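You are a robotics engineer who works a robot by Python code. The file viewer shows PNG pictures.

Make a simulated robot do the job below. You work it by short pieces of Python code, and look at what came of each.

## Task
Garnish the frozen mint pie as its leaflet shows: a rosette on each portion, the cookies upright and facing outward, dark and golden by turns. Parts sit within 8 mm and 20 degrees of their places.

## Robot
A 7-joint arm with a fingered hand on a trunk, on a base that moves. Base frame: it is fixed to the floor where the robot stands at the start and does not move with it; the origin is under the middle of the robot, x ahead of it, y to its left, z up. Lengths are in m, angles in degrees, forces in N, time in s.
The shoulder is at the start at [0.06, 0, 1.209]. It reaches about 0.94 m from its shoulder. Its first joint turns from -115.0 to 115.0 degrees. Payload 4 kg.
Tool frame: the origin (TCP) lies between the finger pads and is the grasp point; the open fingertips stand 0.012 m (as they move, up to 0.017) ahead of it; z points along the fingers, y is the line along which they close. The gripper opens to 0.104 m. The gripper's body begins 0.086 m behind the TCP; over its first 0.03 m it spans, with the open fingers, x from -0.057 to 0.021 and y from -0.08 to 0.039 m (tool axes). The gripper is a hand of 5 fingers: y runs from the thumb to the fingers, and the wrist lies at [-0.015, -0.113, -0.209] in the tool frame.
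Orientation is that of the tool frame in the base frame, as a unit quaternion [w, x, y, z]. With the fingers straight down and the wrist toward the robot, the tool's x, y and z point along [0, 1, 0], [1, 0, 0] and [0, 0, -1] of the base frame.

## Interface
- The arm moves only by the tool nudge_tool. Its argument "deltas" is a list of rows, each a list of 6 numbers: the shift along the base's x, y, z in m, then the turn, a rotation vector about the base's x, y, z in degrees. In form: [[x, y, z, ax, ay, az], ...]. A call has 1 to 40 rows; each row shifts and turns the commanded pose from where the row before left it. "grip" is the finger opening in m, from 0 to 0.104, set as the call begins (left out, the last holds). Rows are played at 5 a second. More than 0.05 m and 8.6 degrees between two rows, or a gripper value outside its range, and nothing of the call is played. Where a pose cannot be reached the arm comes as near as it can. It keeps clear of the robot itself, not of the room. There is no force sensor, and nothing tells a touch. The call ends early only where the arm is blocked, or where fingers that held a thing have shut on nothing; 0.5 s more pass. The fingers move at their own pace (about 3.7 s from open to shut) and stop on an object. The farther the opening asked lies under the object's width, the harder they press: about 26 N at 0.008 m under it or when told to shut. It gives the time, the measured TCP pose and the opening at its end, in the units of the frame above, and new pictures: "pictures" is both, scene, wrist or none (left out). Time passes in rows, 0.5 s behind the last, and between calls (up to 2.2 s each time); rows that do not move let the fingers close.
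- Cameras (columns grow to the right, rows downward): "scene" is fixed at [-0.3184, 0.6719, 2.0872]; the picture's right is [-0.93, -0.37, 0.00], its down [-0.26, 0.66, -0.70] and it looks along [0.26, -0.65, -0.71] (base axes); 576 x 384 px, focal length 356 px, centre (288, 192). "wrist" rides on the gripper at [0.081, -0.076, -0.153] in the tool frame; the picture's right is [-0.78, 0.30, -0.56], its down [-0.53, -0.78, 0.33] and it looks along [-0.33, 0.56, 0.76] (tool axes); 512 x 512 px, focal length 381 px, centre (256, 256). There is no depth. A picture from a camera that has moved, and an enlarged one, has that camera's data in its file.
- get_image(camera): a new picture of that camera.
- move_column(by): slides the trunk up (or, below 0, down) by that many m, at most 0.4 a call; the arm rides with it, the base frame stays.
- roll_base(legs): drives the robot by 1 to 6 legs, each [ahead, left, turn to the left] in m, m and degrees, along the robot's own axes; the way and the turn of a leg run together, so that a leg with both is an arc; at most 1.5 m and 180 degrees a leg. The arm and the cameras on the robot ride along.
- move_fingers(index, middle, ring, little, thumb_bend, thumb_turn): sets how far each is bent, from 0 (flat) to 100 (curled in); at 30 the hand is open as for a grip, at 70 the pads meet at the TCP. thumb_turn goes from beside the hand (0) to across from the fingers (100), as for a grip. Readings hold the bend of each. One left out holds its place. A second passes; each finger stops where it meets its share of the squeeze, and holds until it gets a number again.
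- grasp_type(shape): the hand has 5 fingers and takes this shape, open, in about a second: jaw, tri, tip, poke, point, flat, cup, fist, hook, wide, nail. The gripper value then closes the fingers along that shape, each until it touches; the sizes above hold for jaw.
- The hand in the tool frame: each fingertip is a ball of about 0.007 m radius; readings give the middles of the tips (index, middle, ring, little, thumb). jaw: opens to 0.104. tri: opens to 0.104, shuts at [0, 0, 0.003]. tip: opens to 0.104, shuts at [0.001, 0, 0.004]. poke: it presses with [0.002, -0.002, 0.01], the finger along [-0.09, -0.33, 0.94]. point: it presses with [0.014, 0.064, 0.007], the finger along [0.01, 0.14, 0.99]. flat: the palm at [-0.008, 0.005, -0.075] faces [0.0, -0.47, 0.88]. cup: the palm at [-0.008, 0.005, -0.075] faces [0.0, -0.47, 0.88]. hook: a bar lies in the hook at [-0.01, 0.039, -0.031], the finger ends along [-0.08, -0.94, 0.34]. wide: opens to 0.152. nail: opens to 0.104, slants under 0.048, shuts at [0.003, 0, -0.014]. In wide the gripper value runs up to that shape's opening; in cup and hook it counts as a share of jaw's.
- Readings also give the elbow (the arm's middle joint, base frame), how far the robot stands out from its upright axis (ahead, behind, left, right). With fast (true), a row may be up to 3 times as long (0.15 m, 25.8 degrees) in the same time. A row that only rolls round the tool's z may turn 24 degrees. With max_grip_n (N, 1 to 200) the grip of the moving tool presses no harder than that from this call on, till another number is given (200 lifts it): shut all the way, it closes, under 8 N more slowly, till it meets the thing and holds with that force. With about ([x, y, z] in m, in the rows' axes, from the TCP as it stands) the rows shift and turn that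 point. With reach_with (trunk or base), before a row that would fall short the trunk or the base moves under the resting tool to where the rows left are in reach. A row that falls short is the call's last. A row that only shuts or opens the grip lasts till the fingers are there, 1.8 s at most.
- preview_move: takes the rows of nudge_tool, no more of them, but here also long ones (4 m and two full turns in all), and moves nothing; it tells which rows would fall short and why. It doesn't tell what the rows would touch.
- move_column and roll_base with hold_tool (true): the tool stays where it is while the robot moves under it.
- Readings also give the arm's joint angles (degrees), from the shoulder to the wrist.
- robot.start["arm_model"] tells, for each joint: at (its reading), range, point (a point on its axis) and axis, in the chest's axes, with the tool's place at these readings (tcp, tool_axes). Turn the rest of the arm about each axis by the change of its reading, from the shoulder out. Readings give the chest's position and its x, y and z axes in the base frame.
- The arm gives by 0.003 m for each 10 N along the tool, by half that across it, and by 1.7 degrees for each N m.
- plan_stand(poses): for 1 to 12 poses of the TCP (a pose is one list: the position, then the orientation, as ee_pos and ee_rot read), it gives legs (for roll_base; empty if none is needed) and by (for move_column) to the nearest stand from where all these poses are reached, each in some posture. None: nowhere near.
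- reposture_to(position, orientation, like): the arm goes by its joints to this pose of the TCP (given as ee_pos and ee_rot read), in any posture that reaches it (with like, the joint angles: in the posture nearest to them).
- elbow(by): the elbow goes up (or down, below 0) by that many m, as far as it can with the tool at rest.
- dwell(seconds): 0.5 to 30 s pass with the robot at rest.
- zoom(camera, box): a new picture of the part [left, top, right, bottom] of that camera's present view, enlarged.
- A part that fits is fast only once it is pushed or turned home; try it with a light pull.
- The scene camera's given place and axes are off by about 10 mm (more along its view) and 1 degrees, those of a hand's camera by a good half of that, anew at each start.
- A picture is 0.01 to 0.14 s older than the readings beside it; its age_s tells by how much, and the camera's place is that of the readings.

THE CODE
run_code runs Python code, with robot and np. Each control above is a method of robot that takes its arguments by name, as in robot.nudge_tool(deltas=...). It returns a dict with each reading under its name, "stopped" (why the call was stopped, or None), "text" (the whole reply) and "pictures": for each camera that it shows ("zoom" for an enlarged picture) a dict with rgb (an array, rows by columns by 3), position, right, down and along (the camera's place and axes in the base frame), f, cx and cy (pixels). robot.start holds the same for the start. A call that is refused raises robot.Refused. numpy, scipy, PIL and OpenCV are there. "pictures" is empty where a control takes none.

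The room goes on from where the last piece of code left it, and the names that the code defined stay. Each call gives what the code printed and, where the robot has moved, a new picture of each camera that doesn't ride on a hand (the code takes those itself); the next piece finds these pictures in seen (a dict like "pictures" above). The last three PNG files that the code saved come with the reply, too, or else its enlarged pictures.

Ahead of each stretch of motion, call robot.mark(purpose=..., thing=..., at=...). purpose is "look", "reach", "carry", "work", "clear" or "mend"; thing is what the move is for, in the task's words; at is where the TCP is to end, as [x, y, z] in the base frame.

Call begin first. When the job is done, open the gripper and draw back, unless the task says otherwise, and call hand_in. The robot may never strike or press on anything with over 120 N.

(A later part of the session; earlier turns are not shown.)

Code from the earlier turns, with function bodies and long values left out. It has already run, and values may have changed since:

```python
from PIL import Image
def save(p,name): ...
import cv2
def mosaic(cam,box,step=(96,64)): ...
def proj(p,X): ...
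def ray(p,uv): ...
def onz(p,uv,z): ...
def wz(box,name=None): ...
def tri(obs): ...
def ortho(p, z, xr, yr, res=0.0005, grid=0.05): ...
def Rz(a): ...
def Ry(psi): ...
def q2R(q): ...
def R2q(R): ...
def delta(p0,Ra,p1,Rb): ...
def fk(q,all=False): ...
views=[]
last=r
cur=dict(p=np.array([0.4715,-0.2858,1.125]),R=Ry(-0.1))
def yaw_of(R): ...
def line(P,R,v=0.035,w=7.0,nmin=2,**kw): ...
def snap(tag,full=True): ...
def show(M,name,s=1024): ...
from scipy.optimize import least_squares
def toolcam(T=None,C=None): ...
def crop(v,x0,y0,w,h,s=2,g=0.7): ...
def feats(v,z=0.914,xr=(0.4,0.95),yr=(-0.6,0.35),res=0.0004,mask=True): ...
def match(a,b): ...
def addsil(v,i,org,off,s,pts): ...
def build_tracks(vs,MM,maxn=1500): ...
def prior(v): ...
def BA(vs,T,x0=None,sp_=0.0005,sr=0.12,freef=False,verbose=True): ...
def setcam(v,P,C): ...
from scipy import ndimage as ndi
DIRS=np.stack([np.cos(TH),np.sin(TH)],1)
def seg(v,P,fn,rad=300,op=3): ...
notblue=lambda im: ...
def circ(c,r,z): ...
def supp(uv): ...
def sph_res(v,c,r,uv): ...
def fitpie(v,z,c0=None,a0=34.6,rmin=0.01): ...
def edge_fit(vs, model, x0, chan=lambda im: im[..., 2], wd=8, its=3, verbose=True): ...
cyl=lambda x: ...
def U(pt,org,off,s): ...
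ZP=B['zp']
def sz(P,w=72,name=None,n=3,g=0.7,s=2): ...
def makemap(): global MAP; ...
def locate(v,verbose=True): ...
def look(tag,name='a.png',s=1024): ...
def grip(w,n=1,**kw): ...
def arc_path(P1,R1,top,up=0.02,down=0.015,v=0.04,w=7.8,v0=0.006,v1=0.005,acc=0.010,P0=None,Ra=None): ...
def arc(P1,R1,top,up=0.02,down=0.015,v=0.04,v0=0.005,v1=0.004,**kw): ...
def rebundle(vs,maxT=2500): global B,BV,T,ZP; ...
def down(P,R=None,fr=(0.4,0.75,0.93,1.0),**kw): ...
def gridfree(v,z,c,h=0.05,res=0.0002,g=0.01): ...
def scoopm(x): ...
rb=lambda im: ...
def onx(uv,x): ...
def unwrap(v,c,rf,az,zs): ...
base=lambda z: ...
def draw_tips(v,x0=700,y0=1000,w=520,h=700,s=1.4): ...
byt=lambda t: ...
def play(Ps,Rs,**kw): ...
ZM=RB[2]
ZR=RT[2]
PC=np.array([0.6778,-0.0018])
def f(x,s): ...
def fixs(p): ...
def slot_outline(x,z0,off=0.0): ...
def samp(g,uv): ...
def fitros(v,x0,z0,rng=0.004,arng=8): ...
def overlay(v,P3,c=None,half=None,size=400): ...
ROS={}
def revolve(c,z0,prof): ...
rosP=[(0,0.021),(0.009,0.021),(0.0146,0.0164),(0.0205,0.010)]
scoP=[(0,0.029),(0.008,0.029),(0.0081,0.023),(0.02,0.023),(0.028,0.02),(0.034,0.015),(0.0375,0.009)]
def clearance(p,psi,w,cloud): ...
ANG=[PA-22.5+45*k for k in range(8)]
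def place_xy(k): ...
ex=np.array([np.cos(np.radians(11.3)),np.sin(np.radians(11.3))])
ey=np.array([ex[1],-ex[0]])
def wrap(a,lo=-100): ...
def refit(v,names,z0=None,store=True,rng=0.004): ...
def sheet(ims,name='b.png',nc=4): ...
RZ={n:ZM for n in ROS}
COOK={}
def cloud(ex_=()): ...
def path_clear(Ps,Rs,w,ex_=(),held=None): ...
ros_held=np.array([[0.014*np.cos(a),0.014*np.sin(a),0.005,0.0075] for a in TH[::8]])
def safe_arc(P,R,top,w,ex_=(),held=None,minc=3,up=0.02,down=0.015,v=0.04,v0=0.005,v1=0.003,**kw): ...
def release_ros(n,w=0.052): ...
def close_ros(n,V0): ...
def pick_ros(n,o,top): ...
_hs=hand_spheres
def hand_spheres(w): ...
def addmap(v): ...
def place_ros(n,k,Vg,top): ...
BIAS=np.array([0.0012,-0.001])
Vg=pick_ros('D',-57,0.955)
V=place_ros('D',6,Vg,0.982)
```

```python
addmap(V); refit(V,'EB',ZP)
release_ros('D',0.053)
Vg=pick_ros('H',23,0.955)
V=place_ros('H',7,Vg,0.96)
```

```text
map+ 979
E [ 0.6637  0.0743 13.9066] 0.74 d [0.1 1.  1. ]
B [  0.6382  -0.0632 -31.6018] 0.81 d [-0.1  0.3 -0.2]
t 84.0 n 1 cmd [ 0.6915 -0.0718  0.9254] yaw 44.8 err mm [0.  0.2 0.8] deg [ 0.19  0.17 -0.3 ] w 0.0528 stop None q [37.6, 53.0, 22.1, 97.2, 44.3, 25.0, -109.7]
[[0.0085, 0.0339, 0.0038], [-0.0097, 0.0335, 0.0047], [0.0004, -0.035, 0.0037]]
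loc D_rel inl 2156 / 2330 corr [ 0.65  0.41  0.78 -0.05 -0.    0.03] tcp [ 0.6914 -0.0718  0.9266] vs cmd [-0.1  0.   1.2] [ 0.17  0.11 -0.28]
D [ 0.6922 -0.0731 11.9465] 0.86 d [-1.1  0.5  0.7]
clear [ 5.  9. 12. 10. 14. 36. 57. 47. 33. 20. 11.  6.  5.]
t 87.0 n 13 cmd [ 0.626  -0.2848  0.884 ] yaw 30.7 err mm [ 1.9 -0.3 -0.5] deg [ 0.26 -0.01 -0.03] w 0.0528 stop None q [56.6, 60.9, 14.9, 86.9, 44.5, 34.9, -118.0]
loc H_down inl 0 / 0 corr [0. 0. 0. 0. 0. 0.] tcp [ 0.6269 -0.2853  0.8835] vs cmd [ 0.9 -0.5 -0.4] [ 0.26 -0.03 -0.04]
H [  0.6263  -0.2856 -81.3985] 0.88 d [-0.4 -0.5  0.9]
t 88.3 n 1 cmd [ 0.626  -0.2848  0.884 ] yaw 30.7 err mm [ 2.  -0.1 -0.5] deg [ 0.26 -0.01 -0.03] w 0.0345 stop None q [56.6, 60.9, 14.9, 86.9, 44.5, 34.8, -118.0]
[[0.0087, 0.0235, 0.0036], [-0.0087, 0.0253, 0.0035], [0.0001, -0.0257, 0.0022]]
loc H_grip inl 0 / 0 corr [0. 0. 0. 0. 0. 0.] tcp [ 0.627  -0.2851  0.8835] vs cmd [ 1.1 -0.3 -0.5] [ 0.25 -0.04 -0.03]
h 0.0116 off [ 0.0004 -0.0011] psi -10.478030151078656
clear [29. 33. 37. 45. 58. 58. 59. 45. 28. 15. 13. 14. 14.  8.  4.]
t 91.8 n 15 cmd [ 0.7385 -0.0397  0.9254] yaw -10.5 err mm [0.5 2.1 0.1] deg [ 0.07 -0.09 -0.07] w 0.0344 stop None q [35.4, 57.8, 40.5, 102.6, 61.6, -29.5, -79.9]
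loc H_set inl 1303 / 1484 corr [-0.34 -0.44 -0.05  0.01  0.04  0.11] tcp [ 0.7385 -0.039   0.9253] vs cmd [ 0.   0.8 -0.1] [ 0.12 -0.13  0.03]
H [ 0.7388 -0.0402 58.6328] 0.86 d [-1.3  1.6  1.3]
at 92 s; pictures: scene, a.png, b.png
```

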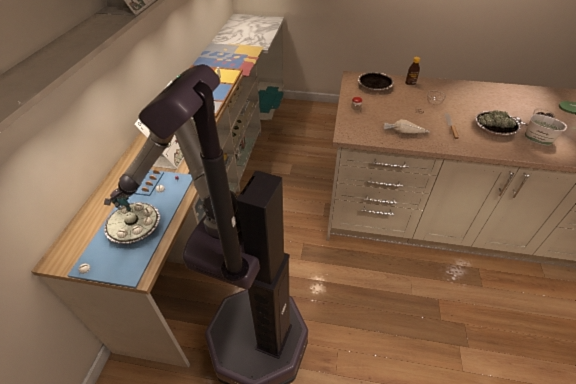

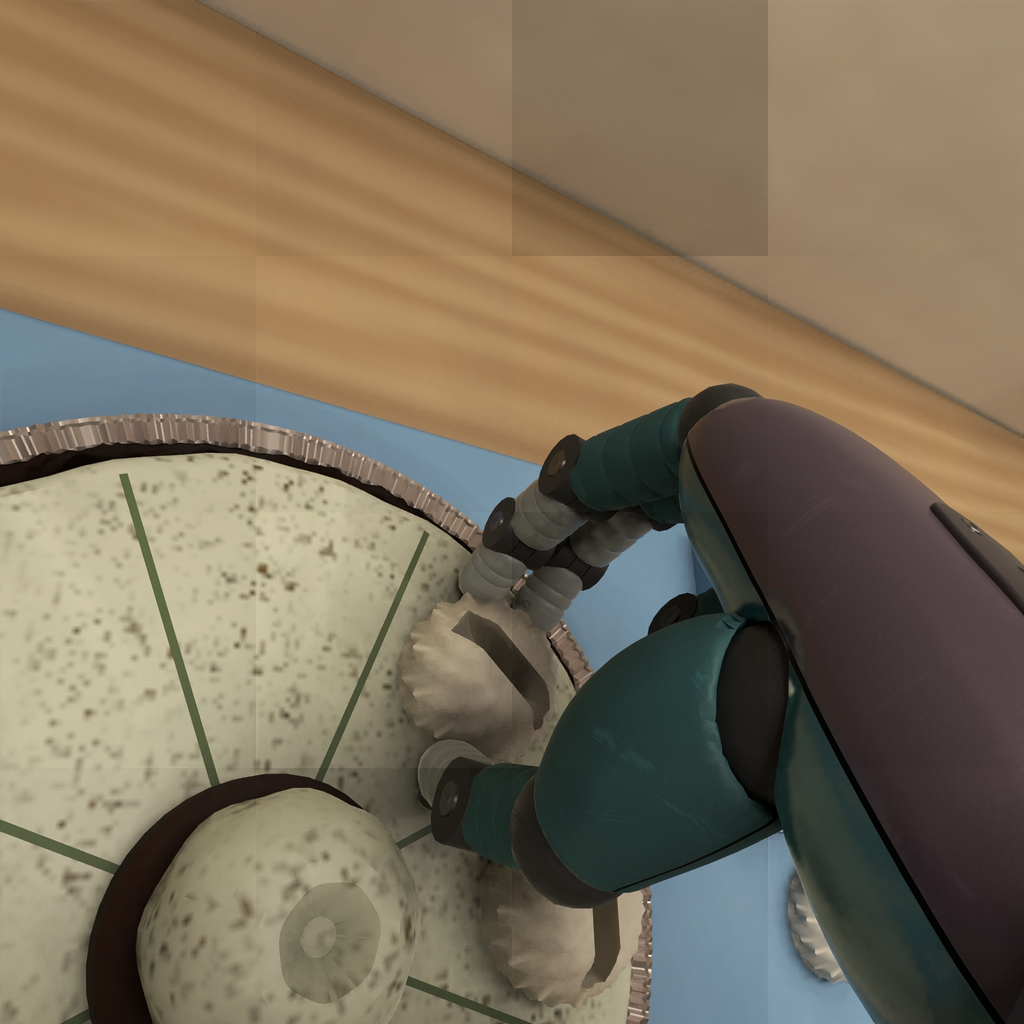

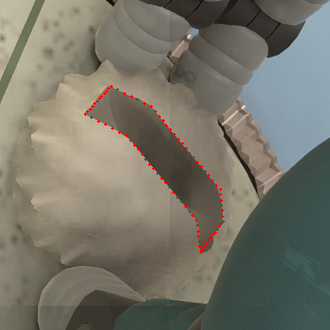

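```python
def pick_ros(n,o,top,up=0.022):
    psi=wrap(ROS[n][2]+90+o); P=np.r_[ROS[n][:2]-[0.001,0],ZM+0.0113]
    robot.mark(purpose='reach',thing='rosette',at=P.tolist())
    safe_arc(P,Ry(psi),top,last['width'],(),None,minc=1,up=up,down=0.024,v0=0.006,v1=0.003)
    V0=look(n+'_down',None); refit(V0,n)
    return close_ros(n,V0)
release_ros('H',0.05)
Vg=pick_ros('G',60,0.972,up=0.03)
BIAS=np.array([0.0008,0.0])
V=place_ros('G',1,Vg,0.98)
```

```text
t 93.2 n 1 cmd [ 0.7385 -0.0397  0.9254] yaw -10.5 err mm [ 0.9  2.  -0.1] deg [ 0.07 -0.09 -0.07] w 0.0494 stop None q [35.4, 57.8, 40.4, 102.6, 61.6, -29.4, -80.0]
[[0.0081, 0.0321, 0.0046], [-0.0085, 0.0321, 0.0047], [-0.0003, -0.0328, 0.0031]]
loc H_rel inl 1240 / 1415 corr [-0.27 -0.48 -0.16 -0.    0.02  0.11] tcp [ 0.739  -0.0391  0.9249] vs cmd [ 0.5  0.6 -0.5] [ 0.12 -0.15  0.03]
H [ 0.739  -0.0403 58.4824] 0.88 d [ 0.2 -0.1 -0.2]
clear [ 4.  8. 15. 25. 26. 27. 31. 40. 52. 54. 48. 36. 19.  9.  4.  3.]
t 96.9 n 16 cmd [ 0.7061 -0.2344  0.8843] yaw -82.8 err mm [ 0.9 -0.5  0.1] deg [0.11 0.01 0.1 ] w 0.0493 stop None q [34.4, 64.6, 29.2, 85.9, 91.5, -55.9, -51.6]
loc G_down inl 0 / 0 corr [0. 0. 0. 0. 0. 0.] tcp [ 0.7071 -0.2346  0.8835] vs cmd [ 1.  -0.2 -0.7] [0.1  0.03 0.01]
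G [  0.708   -0.2349 -52.3421] 0.8 d [ 0.9 -0.5  0.4]
t 98.4 n 1 cmd [ 0.7061 -0.2344  0.8843] yaw -82.8 err mm [ 1.  -0.5  0.2] deg [0.11 0.01 0.1 ] w 0.0339 stop None q [34.4, 64.6, 29.2, 85.9, 91.5, -55.9, -51.6]
[[0.0097, 0.0232, 0.0043], [-0.0086, 0.0236, 0.0029], [0.0005, -0.0268, 0.0026]]
loc G_grip inl 0 / 0 corr [0. 0. 0. 0. 0. 0.] tcp [ 0.7072 -0.2345  0.8837] vs cmd [ 1.1 -0.1 -0.6] [0.1  0.02 0.02]
h 0.0116 off [-0.0006  0.0008] psi -62.92868470979258
clear [11. 11. 16. 28. 42. 56. 54. 37. 34. 27. 22. 20. 22. 24. 16. 10.  6.]
t 102.7 n 17 cmd [0.7176 0.0597 0.9254] yaw -62.9 err mm [1.2 2.1 0.8] deg [-0.14  0.08  0.  ] w 0.034 stop None q [8.9, 61.5, 39.6, 91.2, 94.0, -68.9, -44.8]
loc G_set inl 61 / 61 corr [-0.56 -1.77  0.64  0.05 -0.   -0.06] tcp [0.7173 0.0607 0.9265] vs cmd [-0.2  1.   1.2] [-0.15  0.07 -0.08]
G [  0.7163   0.0604 -33.3114] 0.78 d [-1.5 -0.1 -0.6]
at 103 s; pictures: scene, a.png, b.png
```

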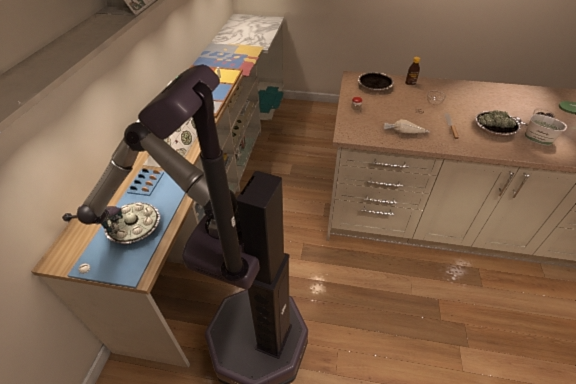

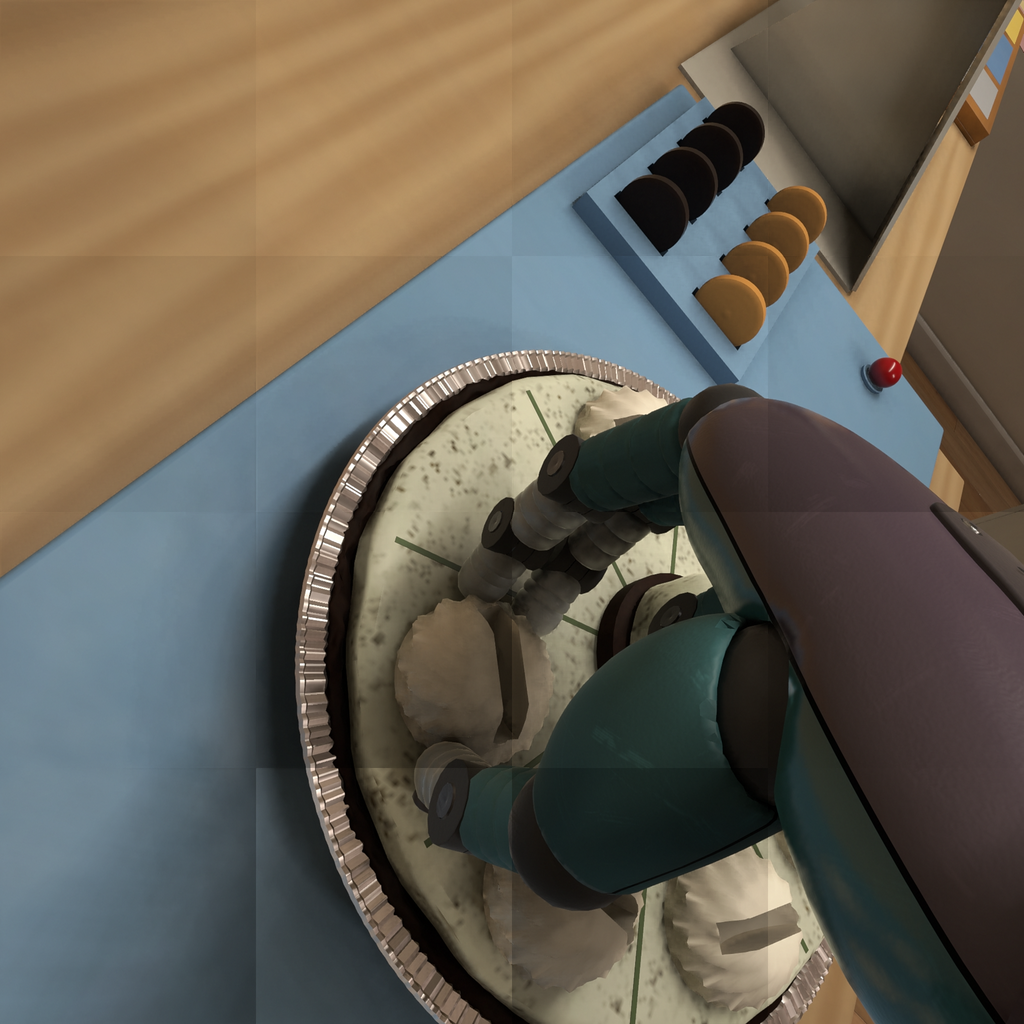

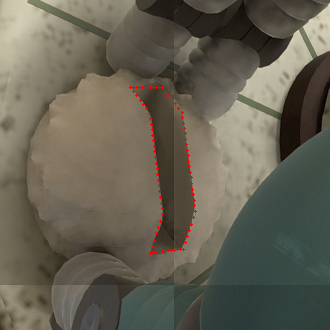

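```python
def release_ros(n,w=0.052):
    dz=min(0,ZP+0.0118-views[-1]['tp'][2])
    robot.mark(purpose='clear',thing='rosette',at=(cur['p']+[0,0,0.03]).tolist())
    if dz<-0.0007: play([cur['p']+[0,0,dz]]*4,[cur['R']]*4,grip=w)
    else: grip(w)
    V=look(n+'_rel',None); refit(V,n,ZP); return V
release_ros('G',0.053)
Vg=pick_ros('A',-22,0.955)
V=place_ros('A',0,Vg,0.962)
```

```text
t 104.1 n 4 cmd [0.7176 0.0597 0.9242] yaw -62.9 err mm [ 1.  -0.4  1.4] deg [-0.25  0.06  0.  ] w 0.0536 stop None q [8.9, 61.7, 39.4, 91.0, 93.8, -68.9, -44.9]
loc G_rel inl 36 / 37 corr [-0.15  0.27 -0.29  0.02  0.01 -0.02] tcp [0.7183 0.0592 0.9249] vs cmd [ 0.7 -0.5  0.7] [-0.2   0.1  -0.01]
G [  0.7174   0.0599 -32.6062] 0.85 d [ 1.1 -0.6  0.7]
clear [ 5.  9. 11.  9. 14. 36. 47. 34. 21. 11.  7.  6.]
t 107.0 n 12 cmd [0.7207 0.2491 0.8843] yaw -59.3 err mm [ 0.6  0.6 -1. ] deg [ 0.22  0.06 -0.11] w 0.0536 stop None q [-14.2, 75.1, 41.1, 68.5, 97.4, -78.0, -44.2]
loc A_down inl 456 / 507 corr [ 0.   -0.94  0.67  0.02 -0.02  0.04] tcp [0.7208 0.249  0.8841] vs cmd [ 0.1 -0.1 -0.2] [ 0.17  0.   -0.13]
A [ 0.7222  0.2494 53.9547] 0.84 d [0.5 0.2 1.2]
t 108.4 n 1 cmd [0.7207 0.2491 0.8843] yaw -59.3 err mm [ 0.4  0.5 -1.1] deg [ 0.22  0.06 -0.11] w 0.0348 stop None q [-14.2, 75.1, 41.1, 68.5, 97.4, -78.0, -44.2]
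[[0.0088, 0.0234, 0.0039], [-0.009, 0.0236, 0.0046], [-0.001, -0.0269, 0.0037]]
loc A_grip inl 502 / 551 corr [-0.11 -0.9   0.64  0.03 -0.03  0.07] tcp [0.7205 0.249  0.884 ] vs cmd [-0.2 -0.2 -0.3] [ 0.18 -0.01 -0.11]
h 0.0116 off [-0.0002  0.0013] psi -11.9404085129176
clear [86. 87. 90. 95. 86. 65. 46. 30. 17. 15. 15. 15.  9.  4.]
t 111.6 n 14 cmd [0.7495 0.0127 0.9254] yaw -11.9 err mm [0.5 1.3 1.8] deg [ 0.02  0.16 -0.08] w 0.034 stop None q [26.4, 57.5, 38.8, 100.3, 67.0, -33.3, -77.1]
loc A_set inl 89 / 132 corr [-0.   -1.42 -0.23 -0.01  0.01 -0.01] tcp [0.75   0.0127 0.9269] vs cmd [ 0.4 -0.   1.5] [-0.04  0.15 -0.17]
A [  0.7508   0.0134 -78.9891] 0.86 d [ 0.7 -0.5 -1.3]
at 112 s; pictures: scene, a.png, b.png
```

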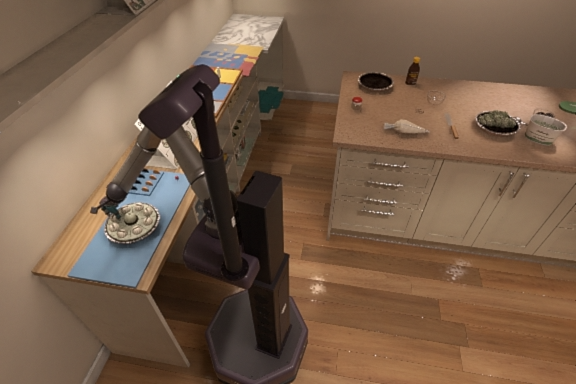

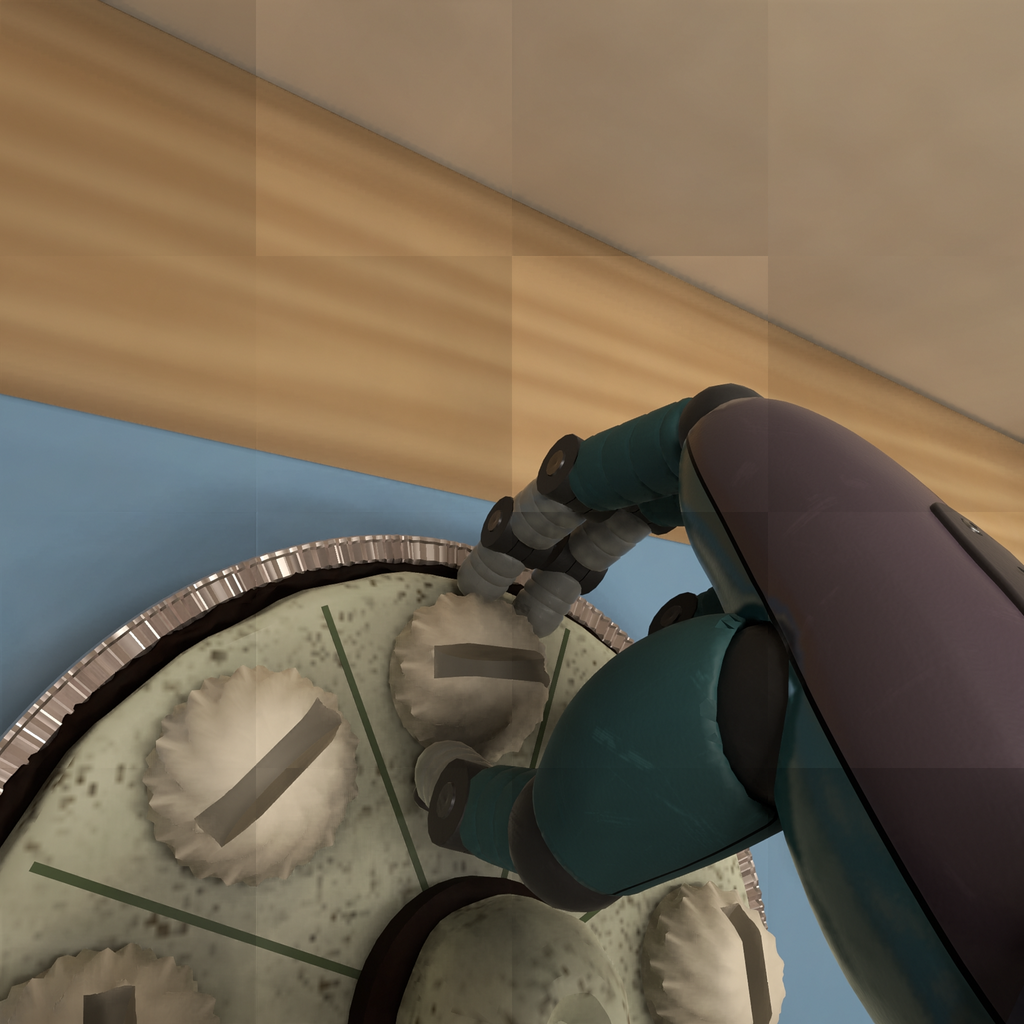

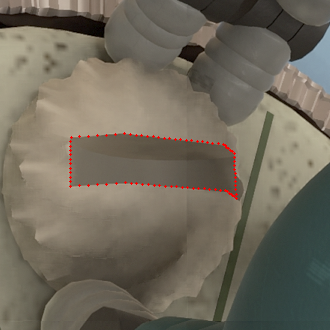

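```python
V=release_ros('A',0.047); refit(V,'GH',ZP)
def disc(x,r_=None,th=None):
    # x: cx,cy,cz,yaw of the plane(deg/1000),lean(deg/1000),r,th
    r_=x[5] if r_ is None else r_; th=x[6] if th is None else th
    a=np.radians(x[3]*1e3);b=np.radians(x[4]*1e3); t=np.array([np.cos(a),np.sin(a),0]); n0=np.array([-t[1],t[0],0]); u=np.cos(b)*np.array([0,0,1.])+np.sin(b)*n0; nn=np.cross(u,t)
    C=np.array(x[:3])+r_*(DIRS[:,:1]*t+DIRS[:,1:]*u); return np.r_[C+nn*th/2,C-nn*th/2]
def gold_ch(im): return np.tanh(3*(np.log(im[...,2]+5)-np.log(im[...,0]+5)+0.35))
def dark_ch(im): return np.log(im[...,2]+20)
def fit_out(vs,model,x0,chan,wds=(14,6,4),zmin=-1,valid=None,prior_=None,verbose=True):
    x=np.array(x0,float); G=[cv2.GaussianBlur(chan(v['rgb'].astype(np.float32)),(0,0),0.8) for v in vs]
    for wd in wds:
        ob=[]
        for v,g in zip(vs,G):
            M=model(x); uv=proj(v,M); hi=cv2.convexHull(uv.astype(np.float32),returnPoints=False)[:,0]; hi=np.r_[hi,hi[0]]
            s=np.r_[0,np.cumsum(np.linalg.norm(np.diff(uv[hi],axis=0),axis=1))]; ss=np.linspace(0,s[-1],120,endpoint=False)+0.01; k=np.searchsorted(s,ss)-1; fr_=((ss-s[k])/(s[k+1]-s[k]))[:,None]
            pt=uv[hi[k]]*(1-fr_)+uv[hi[k+1]]*fr_; P3=M[hi[k]]*(1-fr_)+M[hi[k+1]]*fr_; e=uv[hi[k+1]]-uv[hi[k]]; N=np.c_[e[:,1],-e[:,0]]; N/=np.linalg.norm(N,axis=1,keepdims=True); N*=np.sign(((pt-uv.mean(0))*N).sum(1))[:,None]
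            ok=P3[:,2]>zmin
            if valid is not None: ok&=valid(v,pt,P3)
            pt=pt[ok];N=N[ok]; t=np.arange(-wd,wd,0.1)
            q=(pt[:,None,:]+t[None,:,None]*N[:,None,:]).astype(np.float32)
            gr=ndi.gaussian_filter1d(cv2.remap(g,q[...,0],q[...,1],cv2.INTER_CUBIC),6,axis=1,order=1,mode='nearest')
            good=gr.max(1)>0.25*np.median(gr.max(1))
            ob.append((N[good],((pt*N).sum(1)+t[gr.argmax(1)])[good]))
        def f(x):
            r_=np.concatenate([(proj(v,model(x))@N.T).max(0)-h for v,(N,h) in zip(vs,ob)]); sc=max(0.7,wd/8); r_=np.sign(r_)*sc*np.sqrt(np.log1p((r_/sc)**2))
            return r_ if prior_ is None else np.r_[r_,prior_(x)]
        s=least_squares(f,x,x_scale=1e-3); x=s.x
    if verbose: print(x*np.where(np.isin(np.arange(len(x)),[3,4]),1e3,1),'res',np.percentile(abs(s.fun),[50,80]).round(2),len(s.fun))
    return x
vs=[views[0],views[1],byt('scoop_pre'),byt('scoop_down2'),byt('scoop_over')]
ims=[]
x=fit_out([views[0],views[1],views[2]],disc,np.r_[COOK['g0'][0],0.0113,0,0.019,0.0055],gold_ch,zmin=ZR+0.003)
ims+=[overlay(v,disc(x)[::2],size=330) for v in [views[1],views[2],byt('G_set'),byt('C_set')]]
x3=fit_out(vs,disc,np.r_[COOK['g3'][0],0.0113,0,0.019,0.0055],gold_ch,wds=(20,10,6),zmin=ZR+0.003)
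ims+=[overlay(v,disc(x3)[::2],size=330) for v in vs[1:]]
for m in ('g1','g2','g3'):
    for v in vs[2:]: fit_out([v],lambda y:disc(np.r_[y[:5],x[5],y[5]]),np.r_[COOK[m][0],0.0113,0,0.0055],gold_ch,wds=(24,10,4),zmin=ZR+0.003)
sheet(ims); show(byt('G_down'),'a.png')
```

```text
t 113.0 n 4 cmd [0.7495 0.0127 0.9239] yaw -11.9 err mm [ 1.9 -0.5  2. ] deg [-0.07  0.09 -0.24] w 0.0469 stop None q [26.3, 57.8, 38.7, 100.2, 66.6, -33.4, -76.8]
loc A_rel inl 71 / 105 corr [ 0.1  -0.41 -0.24 -0.02  0.05  0.03] tcp [0.7503 0.0125 0.9249] vs cmd [ 0.7 -0.2  1. ] [-0.14  0.12 -0.21]
A [  0.7501   0.0143 -78.9368] 0.87 d [-0.7  0.8  0.1]
G [  0.7178   0.06   -33.0017] 0.85 d [ 0.4  0.2 -0.4]
H [ 0.7377 -0.0391 65.6368] 0.04 d [-1.3  1.2  7.2]
[ 0.7596 -0.1939  0.8906 13.042  -1.2511  0.0173  0.0039] res [0.11 0.22] 209
[ 0.7842 -0.3176  0.8895 11.3345 -0.9081  0.018   0.0038] res [0.38 0.78] 338
[ 0.7686 -0.2335  0.8977 11.0926 -2.422   0.0038] res [0.15 0.4 ] 83
[ 0.7686 -0.2336  0.8955 10.7236 -2.7847  0.0039] res [0.27 0.42] 79
[ 0.7679 -0.2326  0.8988 11.0693 -2.6293  0.0037] res [0.16 0.41] 88
[ 0.7765 -0.2736  0.8973 11.0483 -0.2391  0.0042] res [0.1  0.19] 84
[ 0.7764 -0.2735  0.8955 11.1511 -0.3829  0.0042] res [0.1  0.25] 80
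[ 0.7758 -0.2728  0.8977 11.1891 -0.3051  0.0042] res [0.1  0.22] 86
[ 0.7844 -0.3136  0.8972 10.985   0.1129  0.0044] res [0.12 0.22] 84
[ 0.7842 -0.3136  0.8951 11.1709 -0.359   0.0043] res [0.12 0.3 ] 81
[ 0.7837 -0.3129  0.8974 11.239  -0.0124  0.0044] res [0.11 0.26] 85
at 113 s; pictures: scene, b.png, a.png
```

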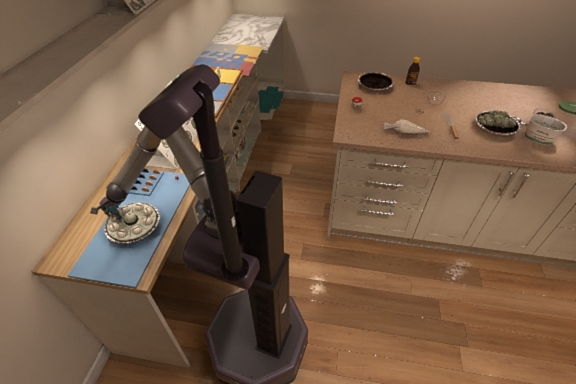

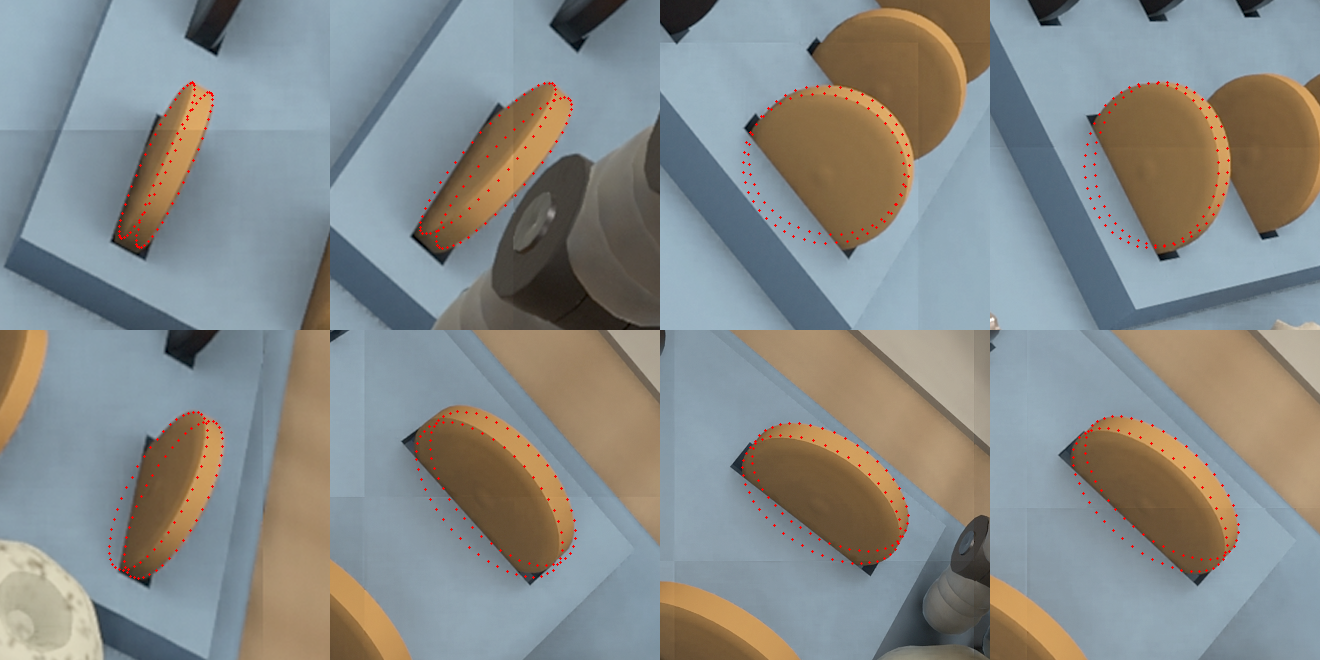

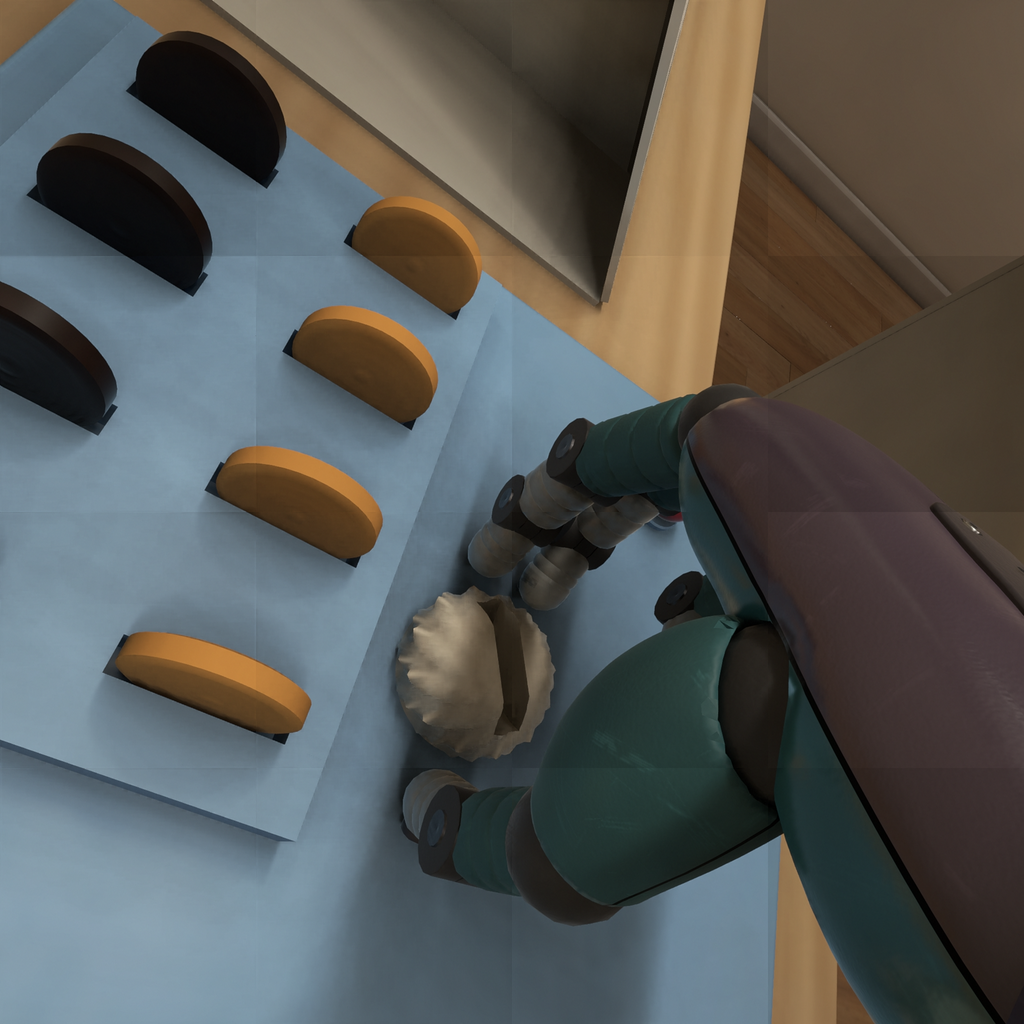

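```python
a=crop(views[0],1600,650,180,160,4,1.0); b=crop(views[0],1200,670,220,160,4,1.0)
Image.fromarray(np.hstack([a,b])).save('a.png')
v=byt('G_down'); 
def enh(im):
    im=im.astype(np.float32); bl=cv2.GaussianBlur(im,(0,0),25); return np.clip(bl+3*(cv2.GaussianBlur(im,(0,0),2)-bl),0,255).astype(np.uint8)
c=proj(byt('G_set'),COOK['g0'][0]).astype(int)
Image.fromarray(np.hstack([crop(v,180,1200,480,360,1.6),enh(crop(byt('G_set'),c[0]-96,c[1]-96,192,192,3))])).save('b.png')
v=byt('H_down'); ims=[overlay(v,np.array([COOK[m][0]+[0,0,0.03]]),COOK[m][0],half=100,size=500) for m in ('g0','g1','d0')]; sheet(ims,'c.png')
```

```text
at 113 s; pictures: a.png, b.png, c.png
```

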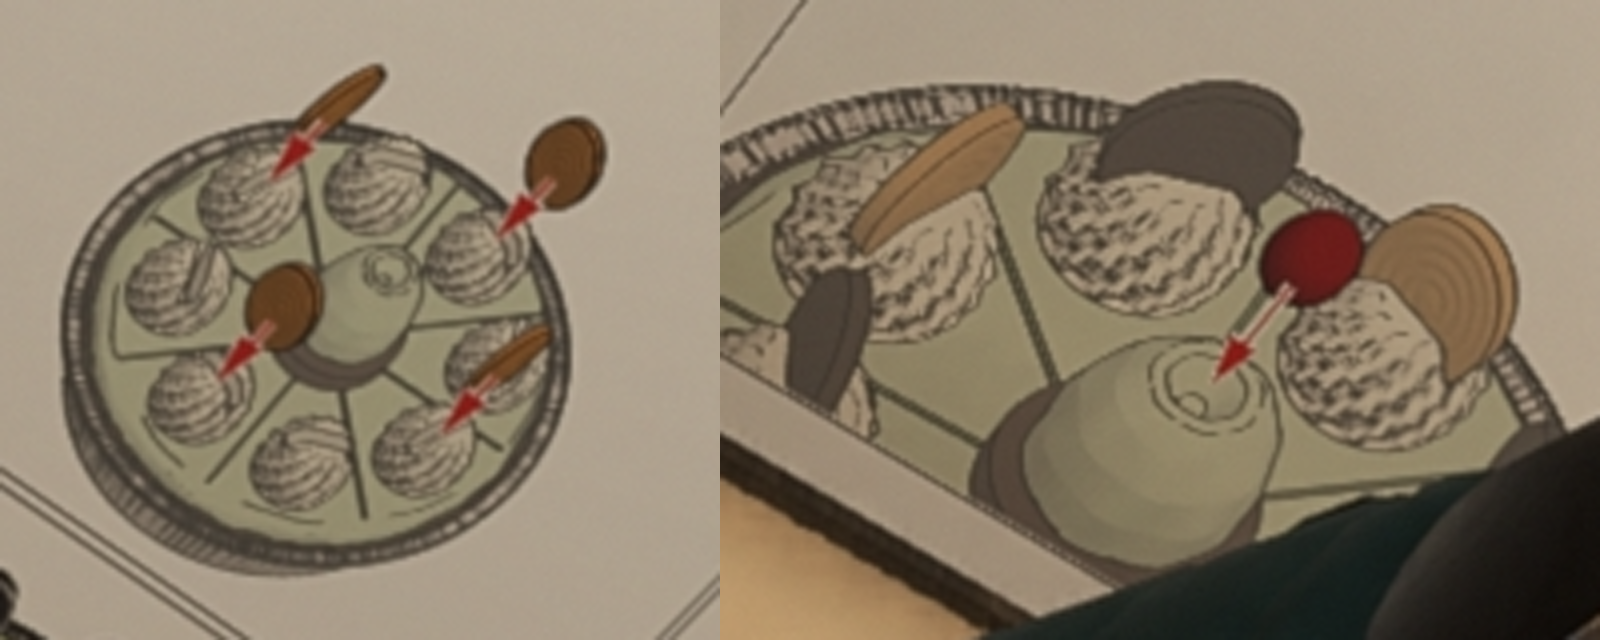

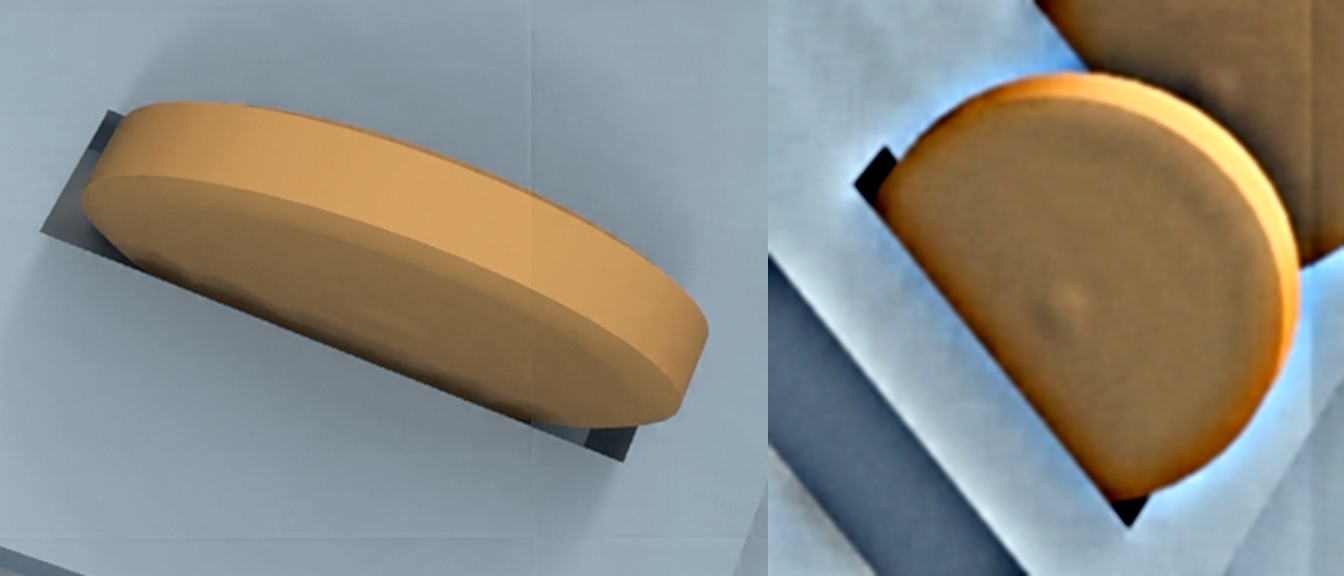

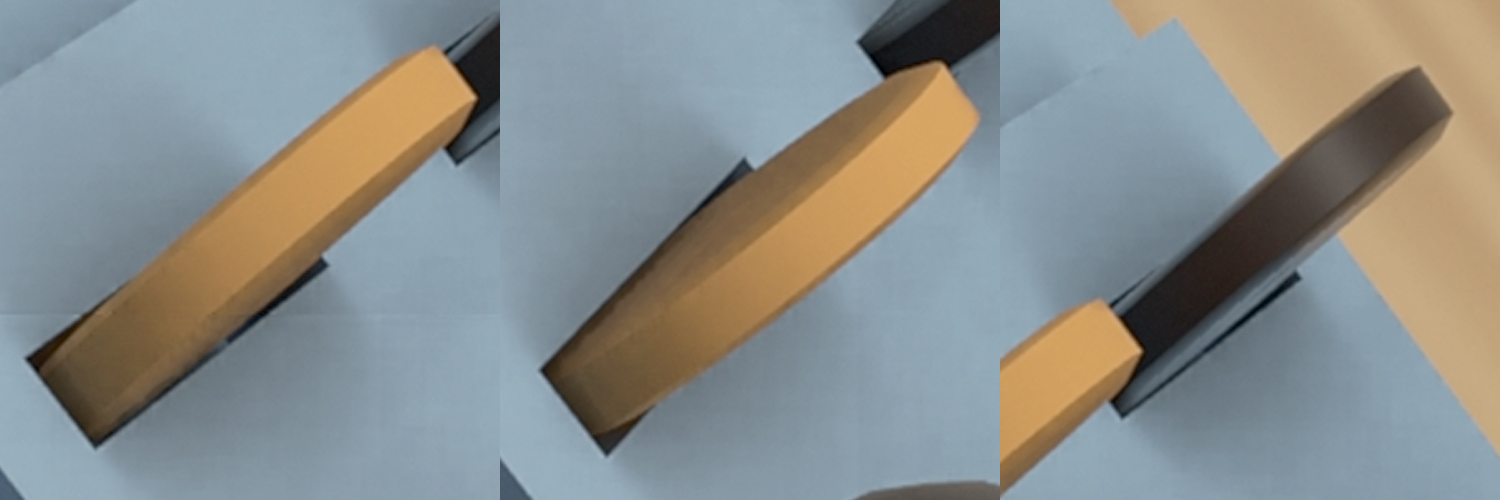

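```python
v=byt('G_set'); c=proj(v,COOK['g0'][0]).astype(int); d=ray(v,c-96+np.array([304,312])/3); n3=np.r_[ey,0]
t=((COOK['g0'][0]-0.0028*n3-v['position'])@n3)/(d@n3); print('dot',v['position']+t*d)
LB,r1=tri([(views[0],(1137,742)),(byt('G_down'),(1209,604)),(byt('C_set'),(1706,728)),(byt('G_set'),(1704,580))]); LT,r2=tri([(views[0],(1672,27)),(views[1],(1650,229))])
print(LB,r1,LT,r2)
for m in ('g3','d3'): print(m,[(((L-COOK[m][0])[:2]@ex).round(4),((L-COOK[m][0])[:2]@ey).round(4),L[2].round(4)) for L in (LB,LT)])
for tag,uv in (('scoop_pre',[(597,408),(731,0)]),('scoop_down2',[(645,405),(793,0)])):
    v=byt(tag)
    for u in uv:
        d=ray(v,np.array(u)*2.); nb=np.cross(LT-LB,n3); t=((LB-v['position'])@nb)/(d@nb); X=v['position']+t*d; print(tag,X,(X-COOK['g3'][0])@n3)
print(onx(np.array([655,512])*2,-0.004),onx(np.array([655,512])*2,-0.01),onx(np.array([580,570])*2,-0.01))
p=sz(cur['p']+[0.01,0,0.03],48,'a.png')
Image.fromarray(crop(byt('A_set'),880,760,600,560,2,0.5)).save('b.png')
```

```text
dot [ 0.7574 -0.1913  0.8913]
[ 0.7232 -0.3978  0.8649] [0.0011 0.0003 0.0009 0.0001] [ 0.869  -0.371   1.1258] [0.0003 0.0003]
g3 [(np.float64(-0.0756), np.float64(0.067), np.float64(0.8649)), (np.float64(0.0726), np.float64(0.0693), np.float64(1.1258))]
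d3 [(np.float64(-0.1357), np.float64(0.0669), np.float64(0.8649)), (np.float64(0.0124), np.float64(0.0693), np.float64(1.1258))]
scoop_pre [ 0.7686 -0.3808  0.9491] 0.05921715202441281
scoop_pre [ 0.8217 -0.3687  1.045 ] 0.057790392704786316
scoop_down2 [ 0.7468 -0.3802  0.9116] 0.05442531650156051
scoop_down2 [ 0.7943 -0.3354  1.0092] 0.019787870615922253
[-0.004   0.0344 -0.0442] [-0.01    0.0418 -0.0362] [-0.01    0.0331 -0.0103]
at 113 s; pictures: a.png, b.png
```

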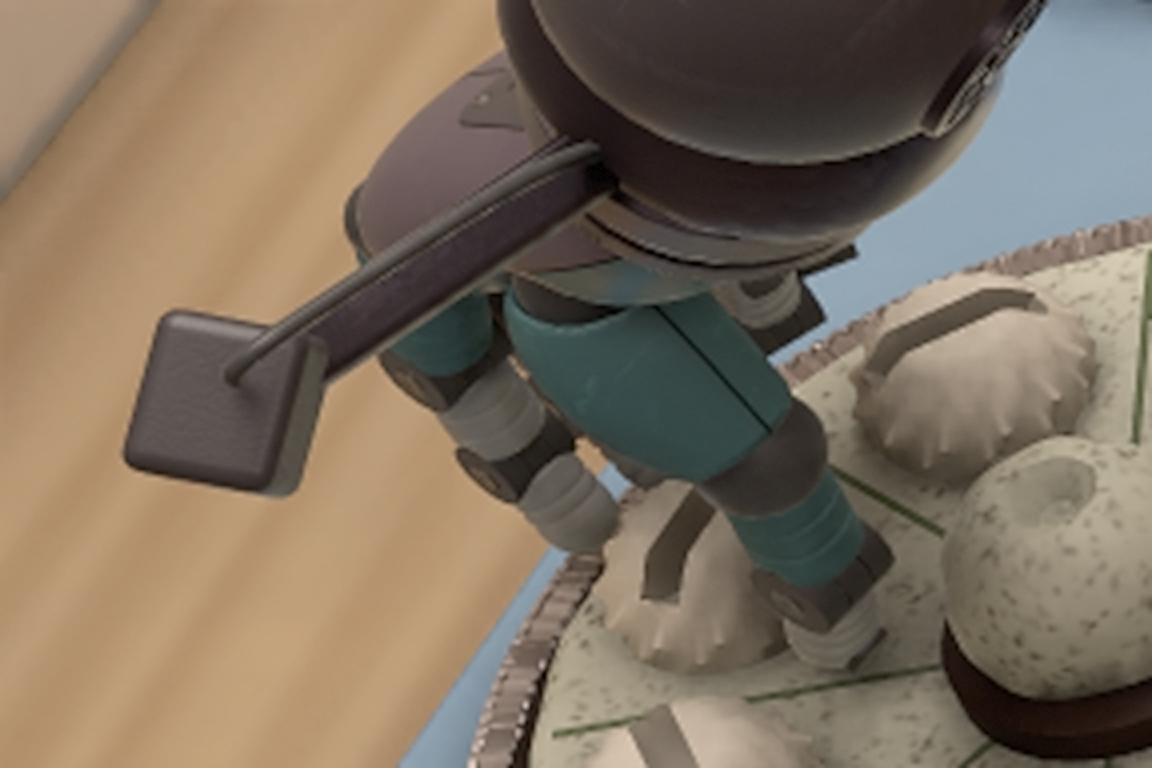

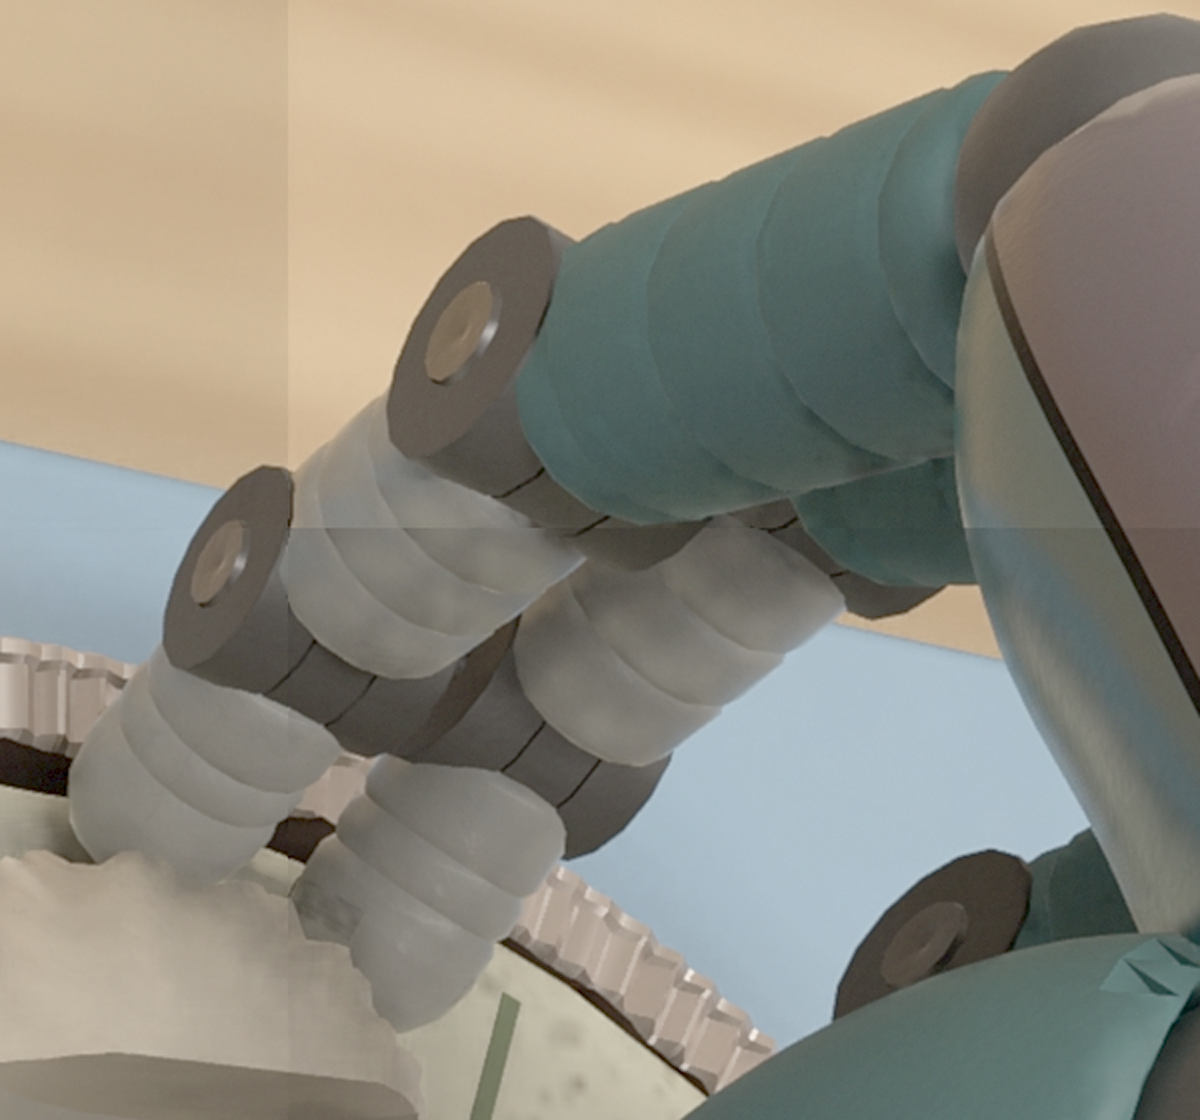

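```python
CP=[0.018,0.0021,0.016,0.0028]
def frame(x):
    a=np.radians(x[3]*1e3);b=np.radians(x[4]*1e3); t=np.array([np.cos(a),np.sin(a),0]); n0=np.array([-t[1],t[0],0]); u=np.cos(b)*np.array([0,0,1.])+np.sin(b)*n0; return t,u,np.cross(u,t)
def disc(x,cp=None):
    cp=CP if cp is None else cp; t,u,nn=frame(x); C=DIRS[:,:1]*t+DIRS[:,1:]*u; c=np.array(x[:3])
    return np.vstack([c+cp[0]*C+nn*cp[1],c+cp[0]*C-nn*cp[1],c+cp[2]*C+nn*cp[3],c+cp[2]*C-nn*cp[3]])
gold_lin=lambda im: im[...,2]-im[...,0]
for v in (byt('H_down'),byt('G_down'),views[1],views[2]):
    fit_out([v],lambda y:disc([y[0],y[1],0.891,y[3],y[4]],[y[2],y[5],y[2]-0.002,y[6]]),np.r_[COOK['g0'][0][:2],0.018,0.0113,0,0.0021,0.0028],gold_lin,wds=(16,8,4),zmin=ZR+0.003)
for m in COOK: COOK[m][0][2]=0.891
robot.mark(purpose='clear',thing='rosette',at=(cur['p']+[0,0,0.03]).tolist())
P=cur['p'].copy(); play([P+[0,0,z] for z in (0.006,0.018,0.032)],[cur['R']]*3)
def reach_cookie(m,top=0.985,up=0.01,w=0.02):
    P=np.r_[COOK[m][0][:2]-[0.001,-0.0003],0.9047]
    robot.mark(purpose='reach',thing=('golden' if m[0]=='g' else 'dark')+' cookie',at=P.tolist())
    safe_arc(P,Ry(-78.7),top,0.02,(),None,minc=2,up=up,down=0.024,v0=0.007,v1=0.003,grip=w)
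    return look(m+'_down')
V=reach_cookie('g3',0.978,0.005); print(last['fingertips'])
p=sz(cur['p']+[0,0,0.02],60,'b.png')
```

```text
[ 0.686  -0.2115  0.0531 13.1939 -0.6112  0.0017  0.0024] res [0.19 0.52] 44
[ 0.7603 -0.1936  0.0178 11.1574 -0.4286  0.0021  0.0029] res [0.11 0.2 ] 72
[ 0.756  -0.1939  0.0197 10.6764 -0.4778  0.0021  0.0028] res [0.11 0.19] 68
[ 0.7575 -0.1937  0.0186 10.6038 -0.2718  0.0021  0.003 ] res [0.1  0.18] 71
t 114.2 n 3 cmd [0.7495 0.0127 0.9559] yaw -11.9 err mm [2.4 0.1 1. ] deg [-0.07  0.09 -0.24] w 0.0469 stop None q [27.4, 53.8, 40.5, 100.8, 73.4, -33.1, -82.4]
clear [15. 24. 32. 33. 37. 56. 58. 56. 56. 52. 36. 18.  9.  6.  4.]
t 118.3 n 15 cmd [ 0.7832 -0.317   0.9047] yaw -78.7 err mm [ 0.1 -0.5  0.3] deg [0.34 0.03 0.29] w 0.0209 stop None q [35.9, 71.4, 29.3, 62.7, 98.9, -53.3, -76.5]
loc g3_down inl 0 / 0 corr [0. 0. 0. 0. 0. 0.] tcp [ 0.7833 -0.3176  0.9044] vs cmd [ 0.1 -0.6 -0.3] [0.28 0.05 0.3 ]
[[0.0081, 0.0175, 0.0043], [-0.0075, 0.0161, 0.004], [-0.0241, -0.007, -0.0551], [-0.0363, -0.0075, -0.0607], [0.0003, -0.0184, 0.0028]]
at 118 s; pictures: scene, a.png, b.png
```

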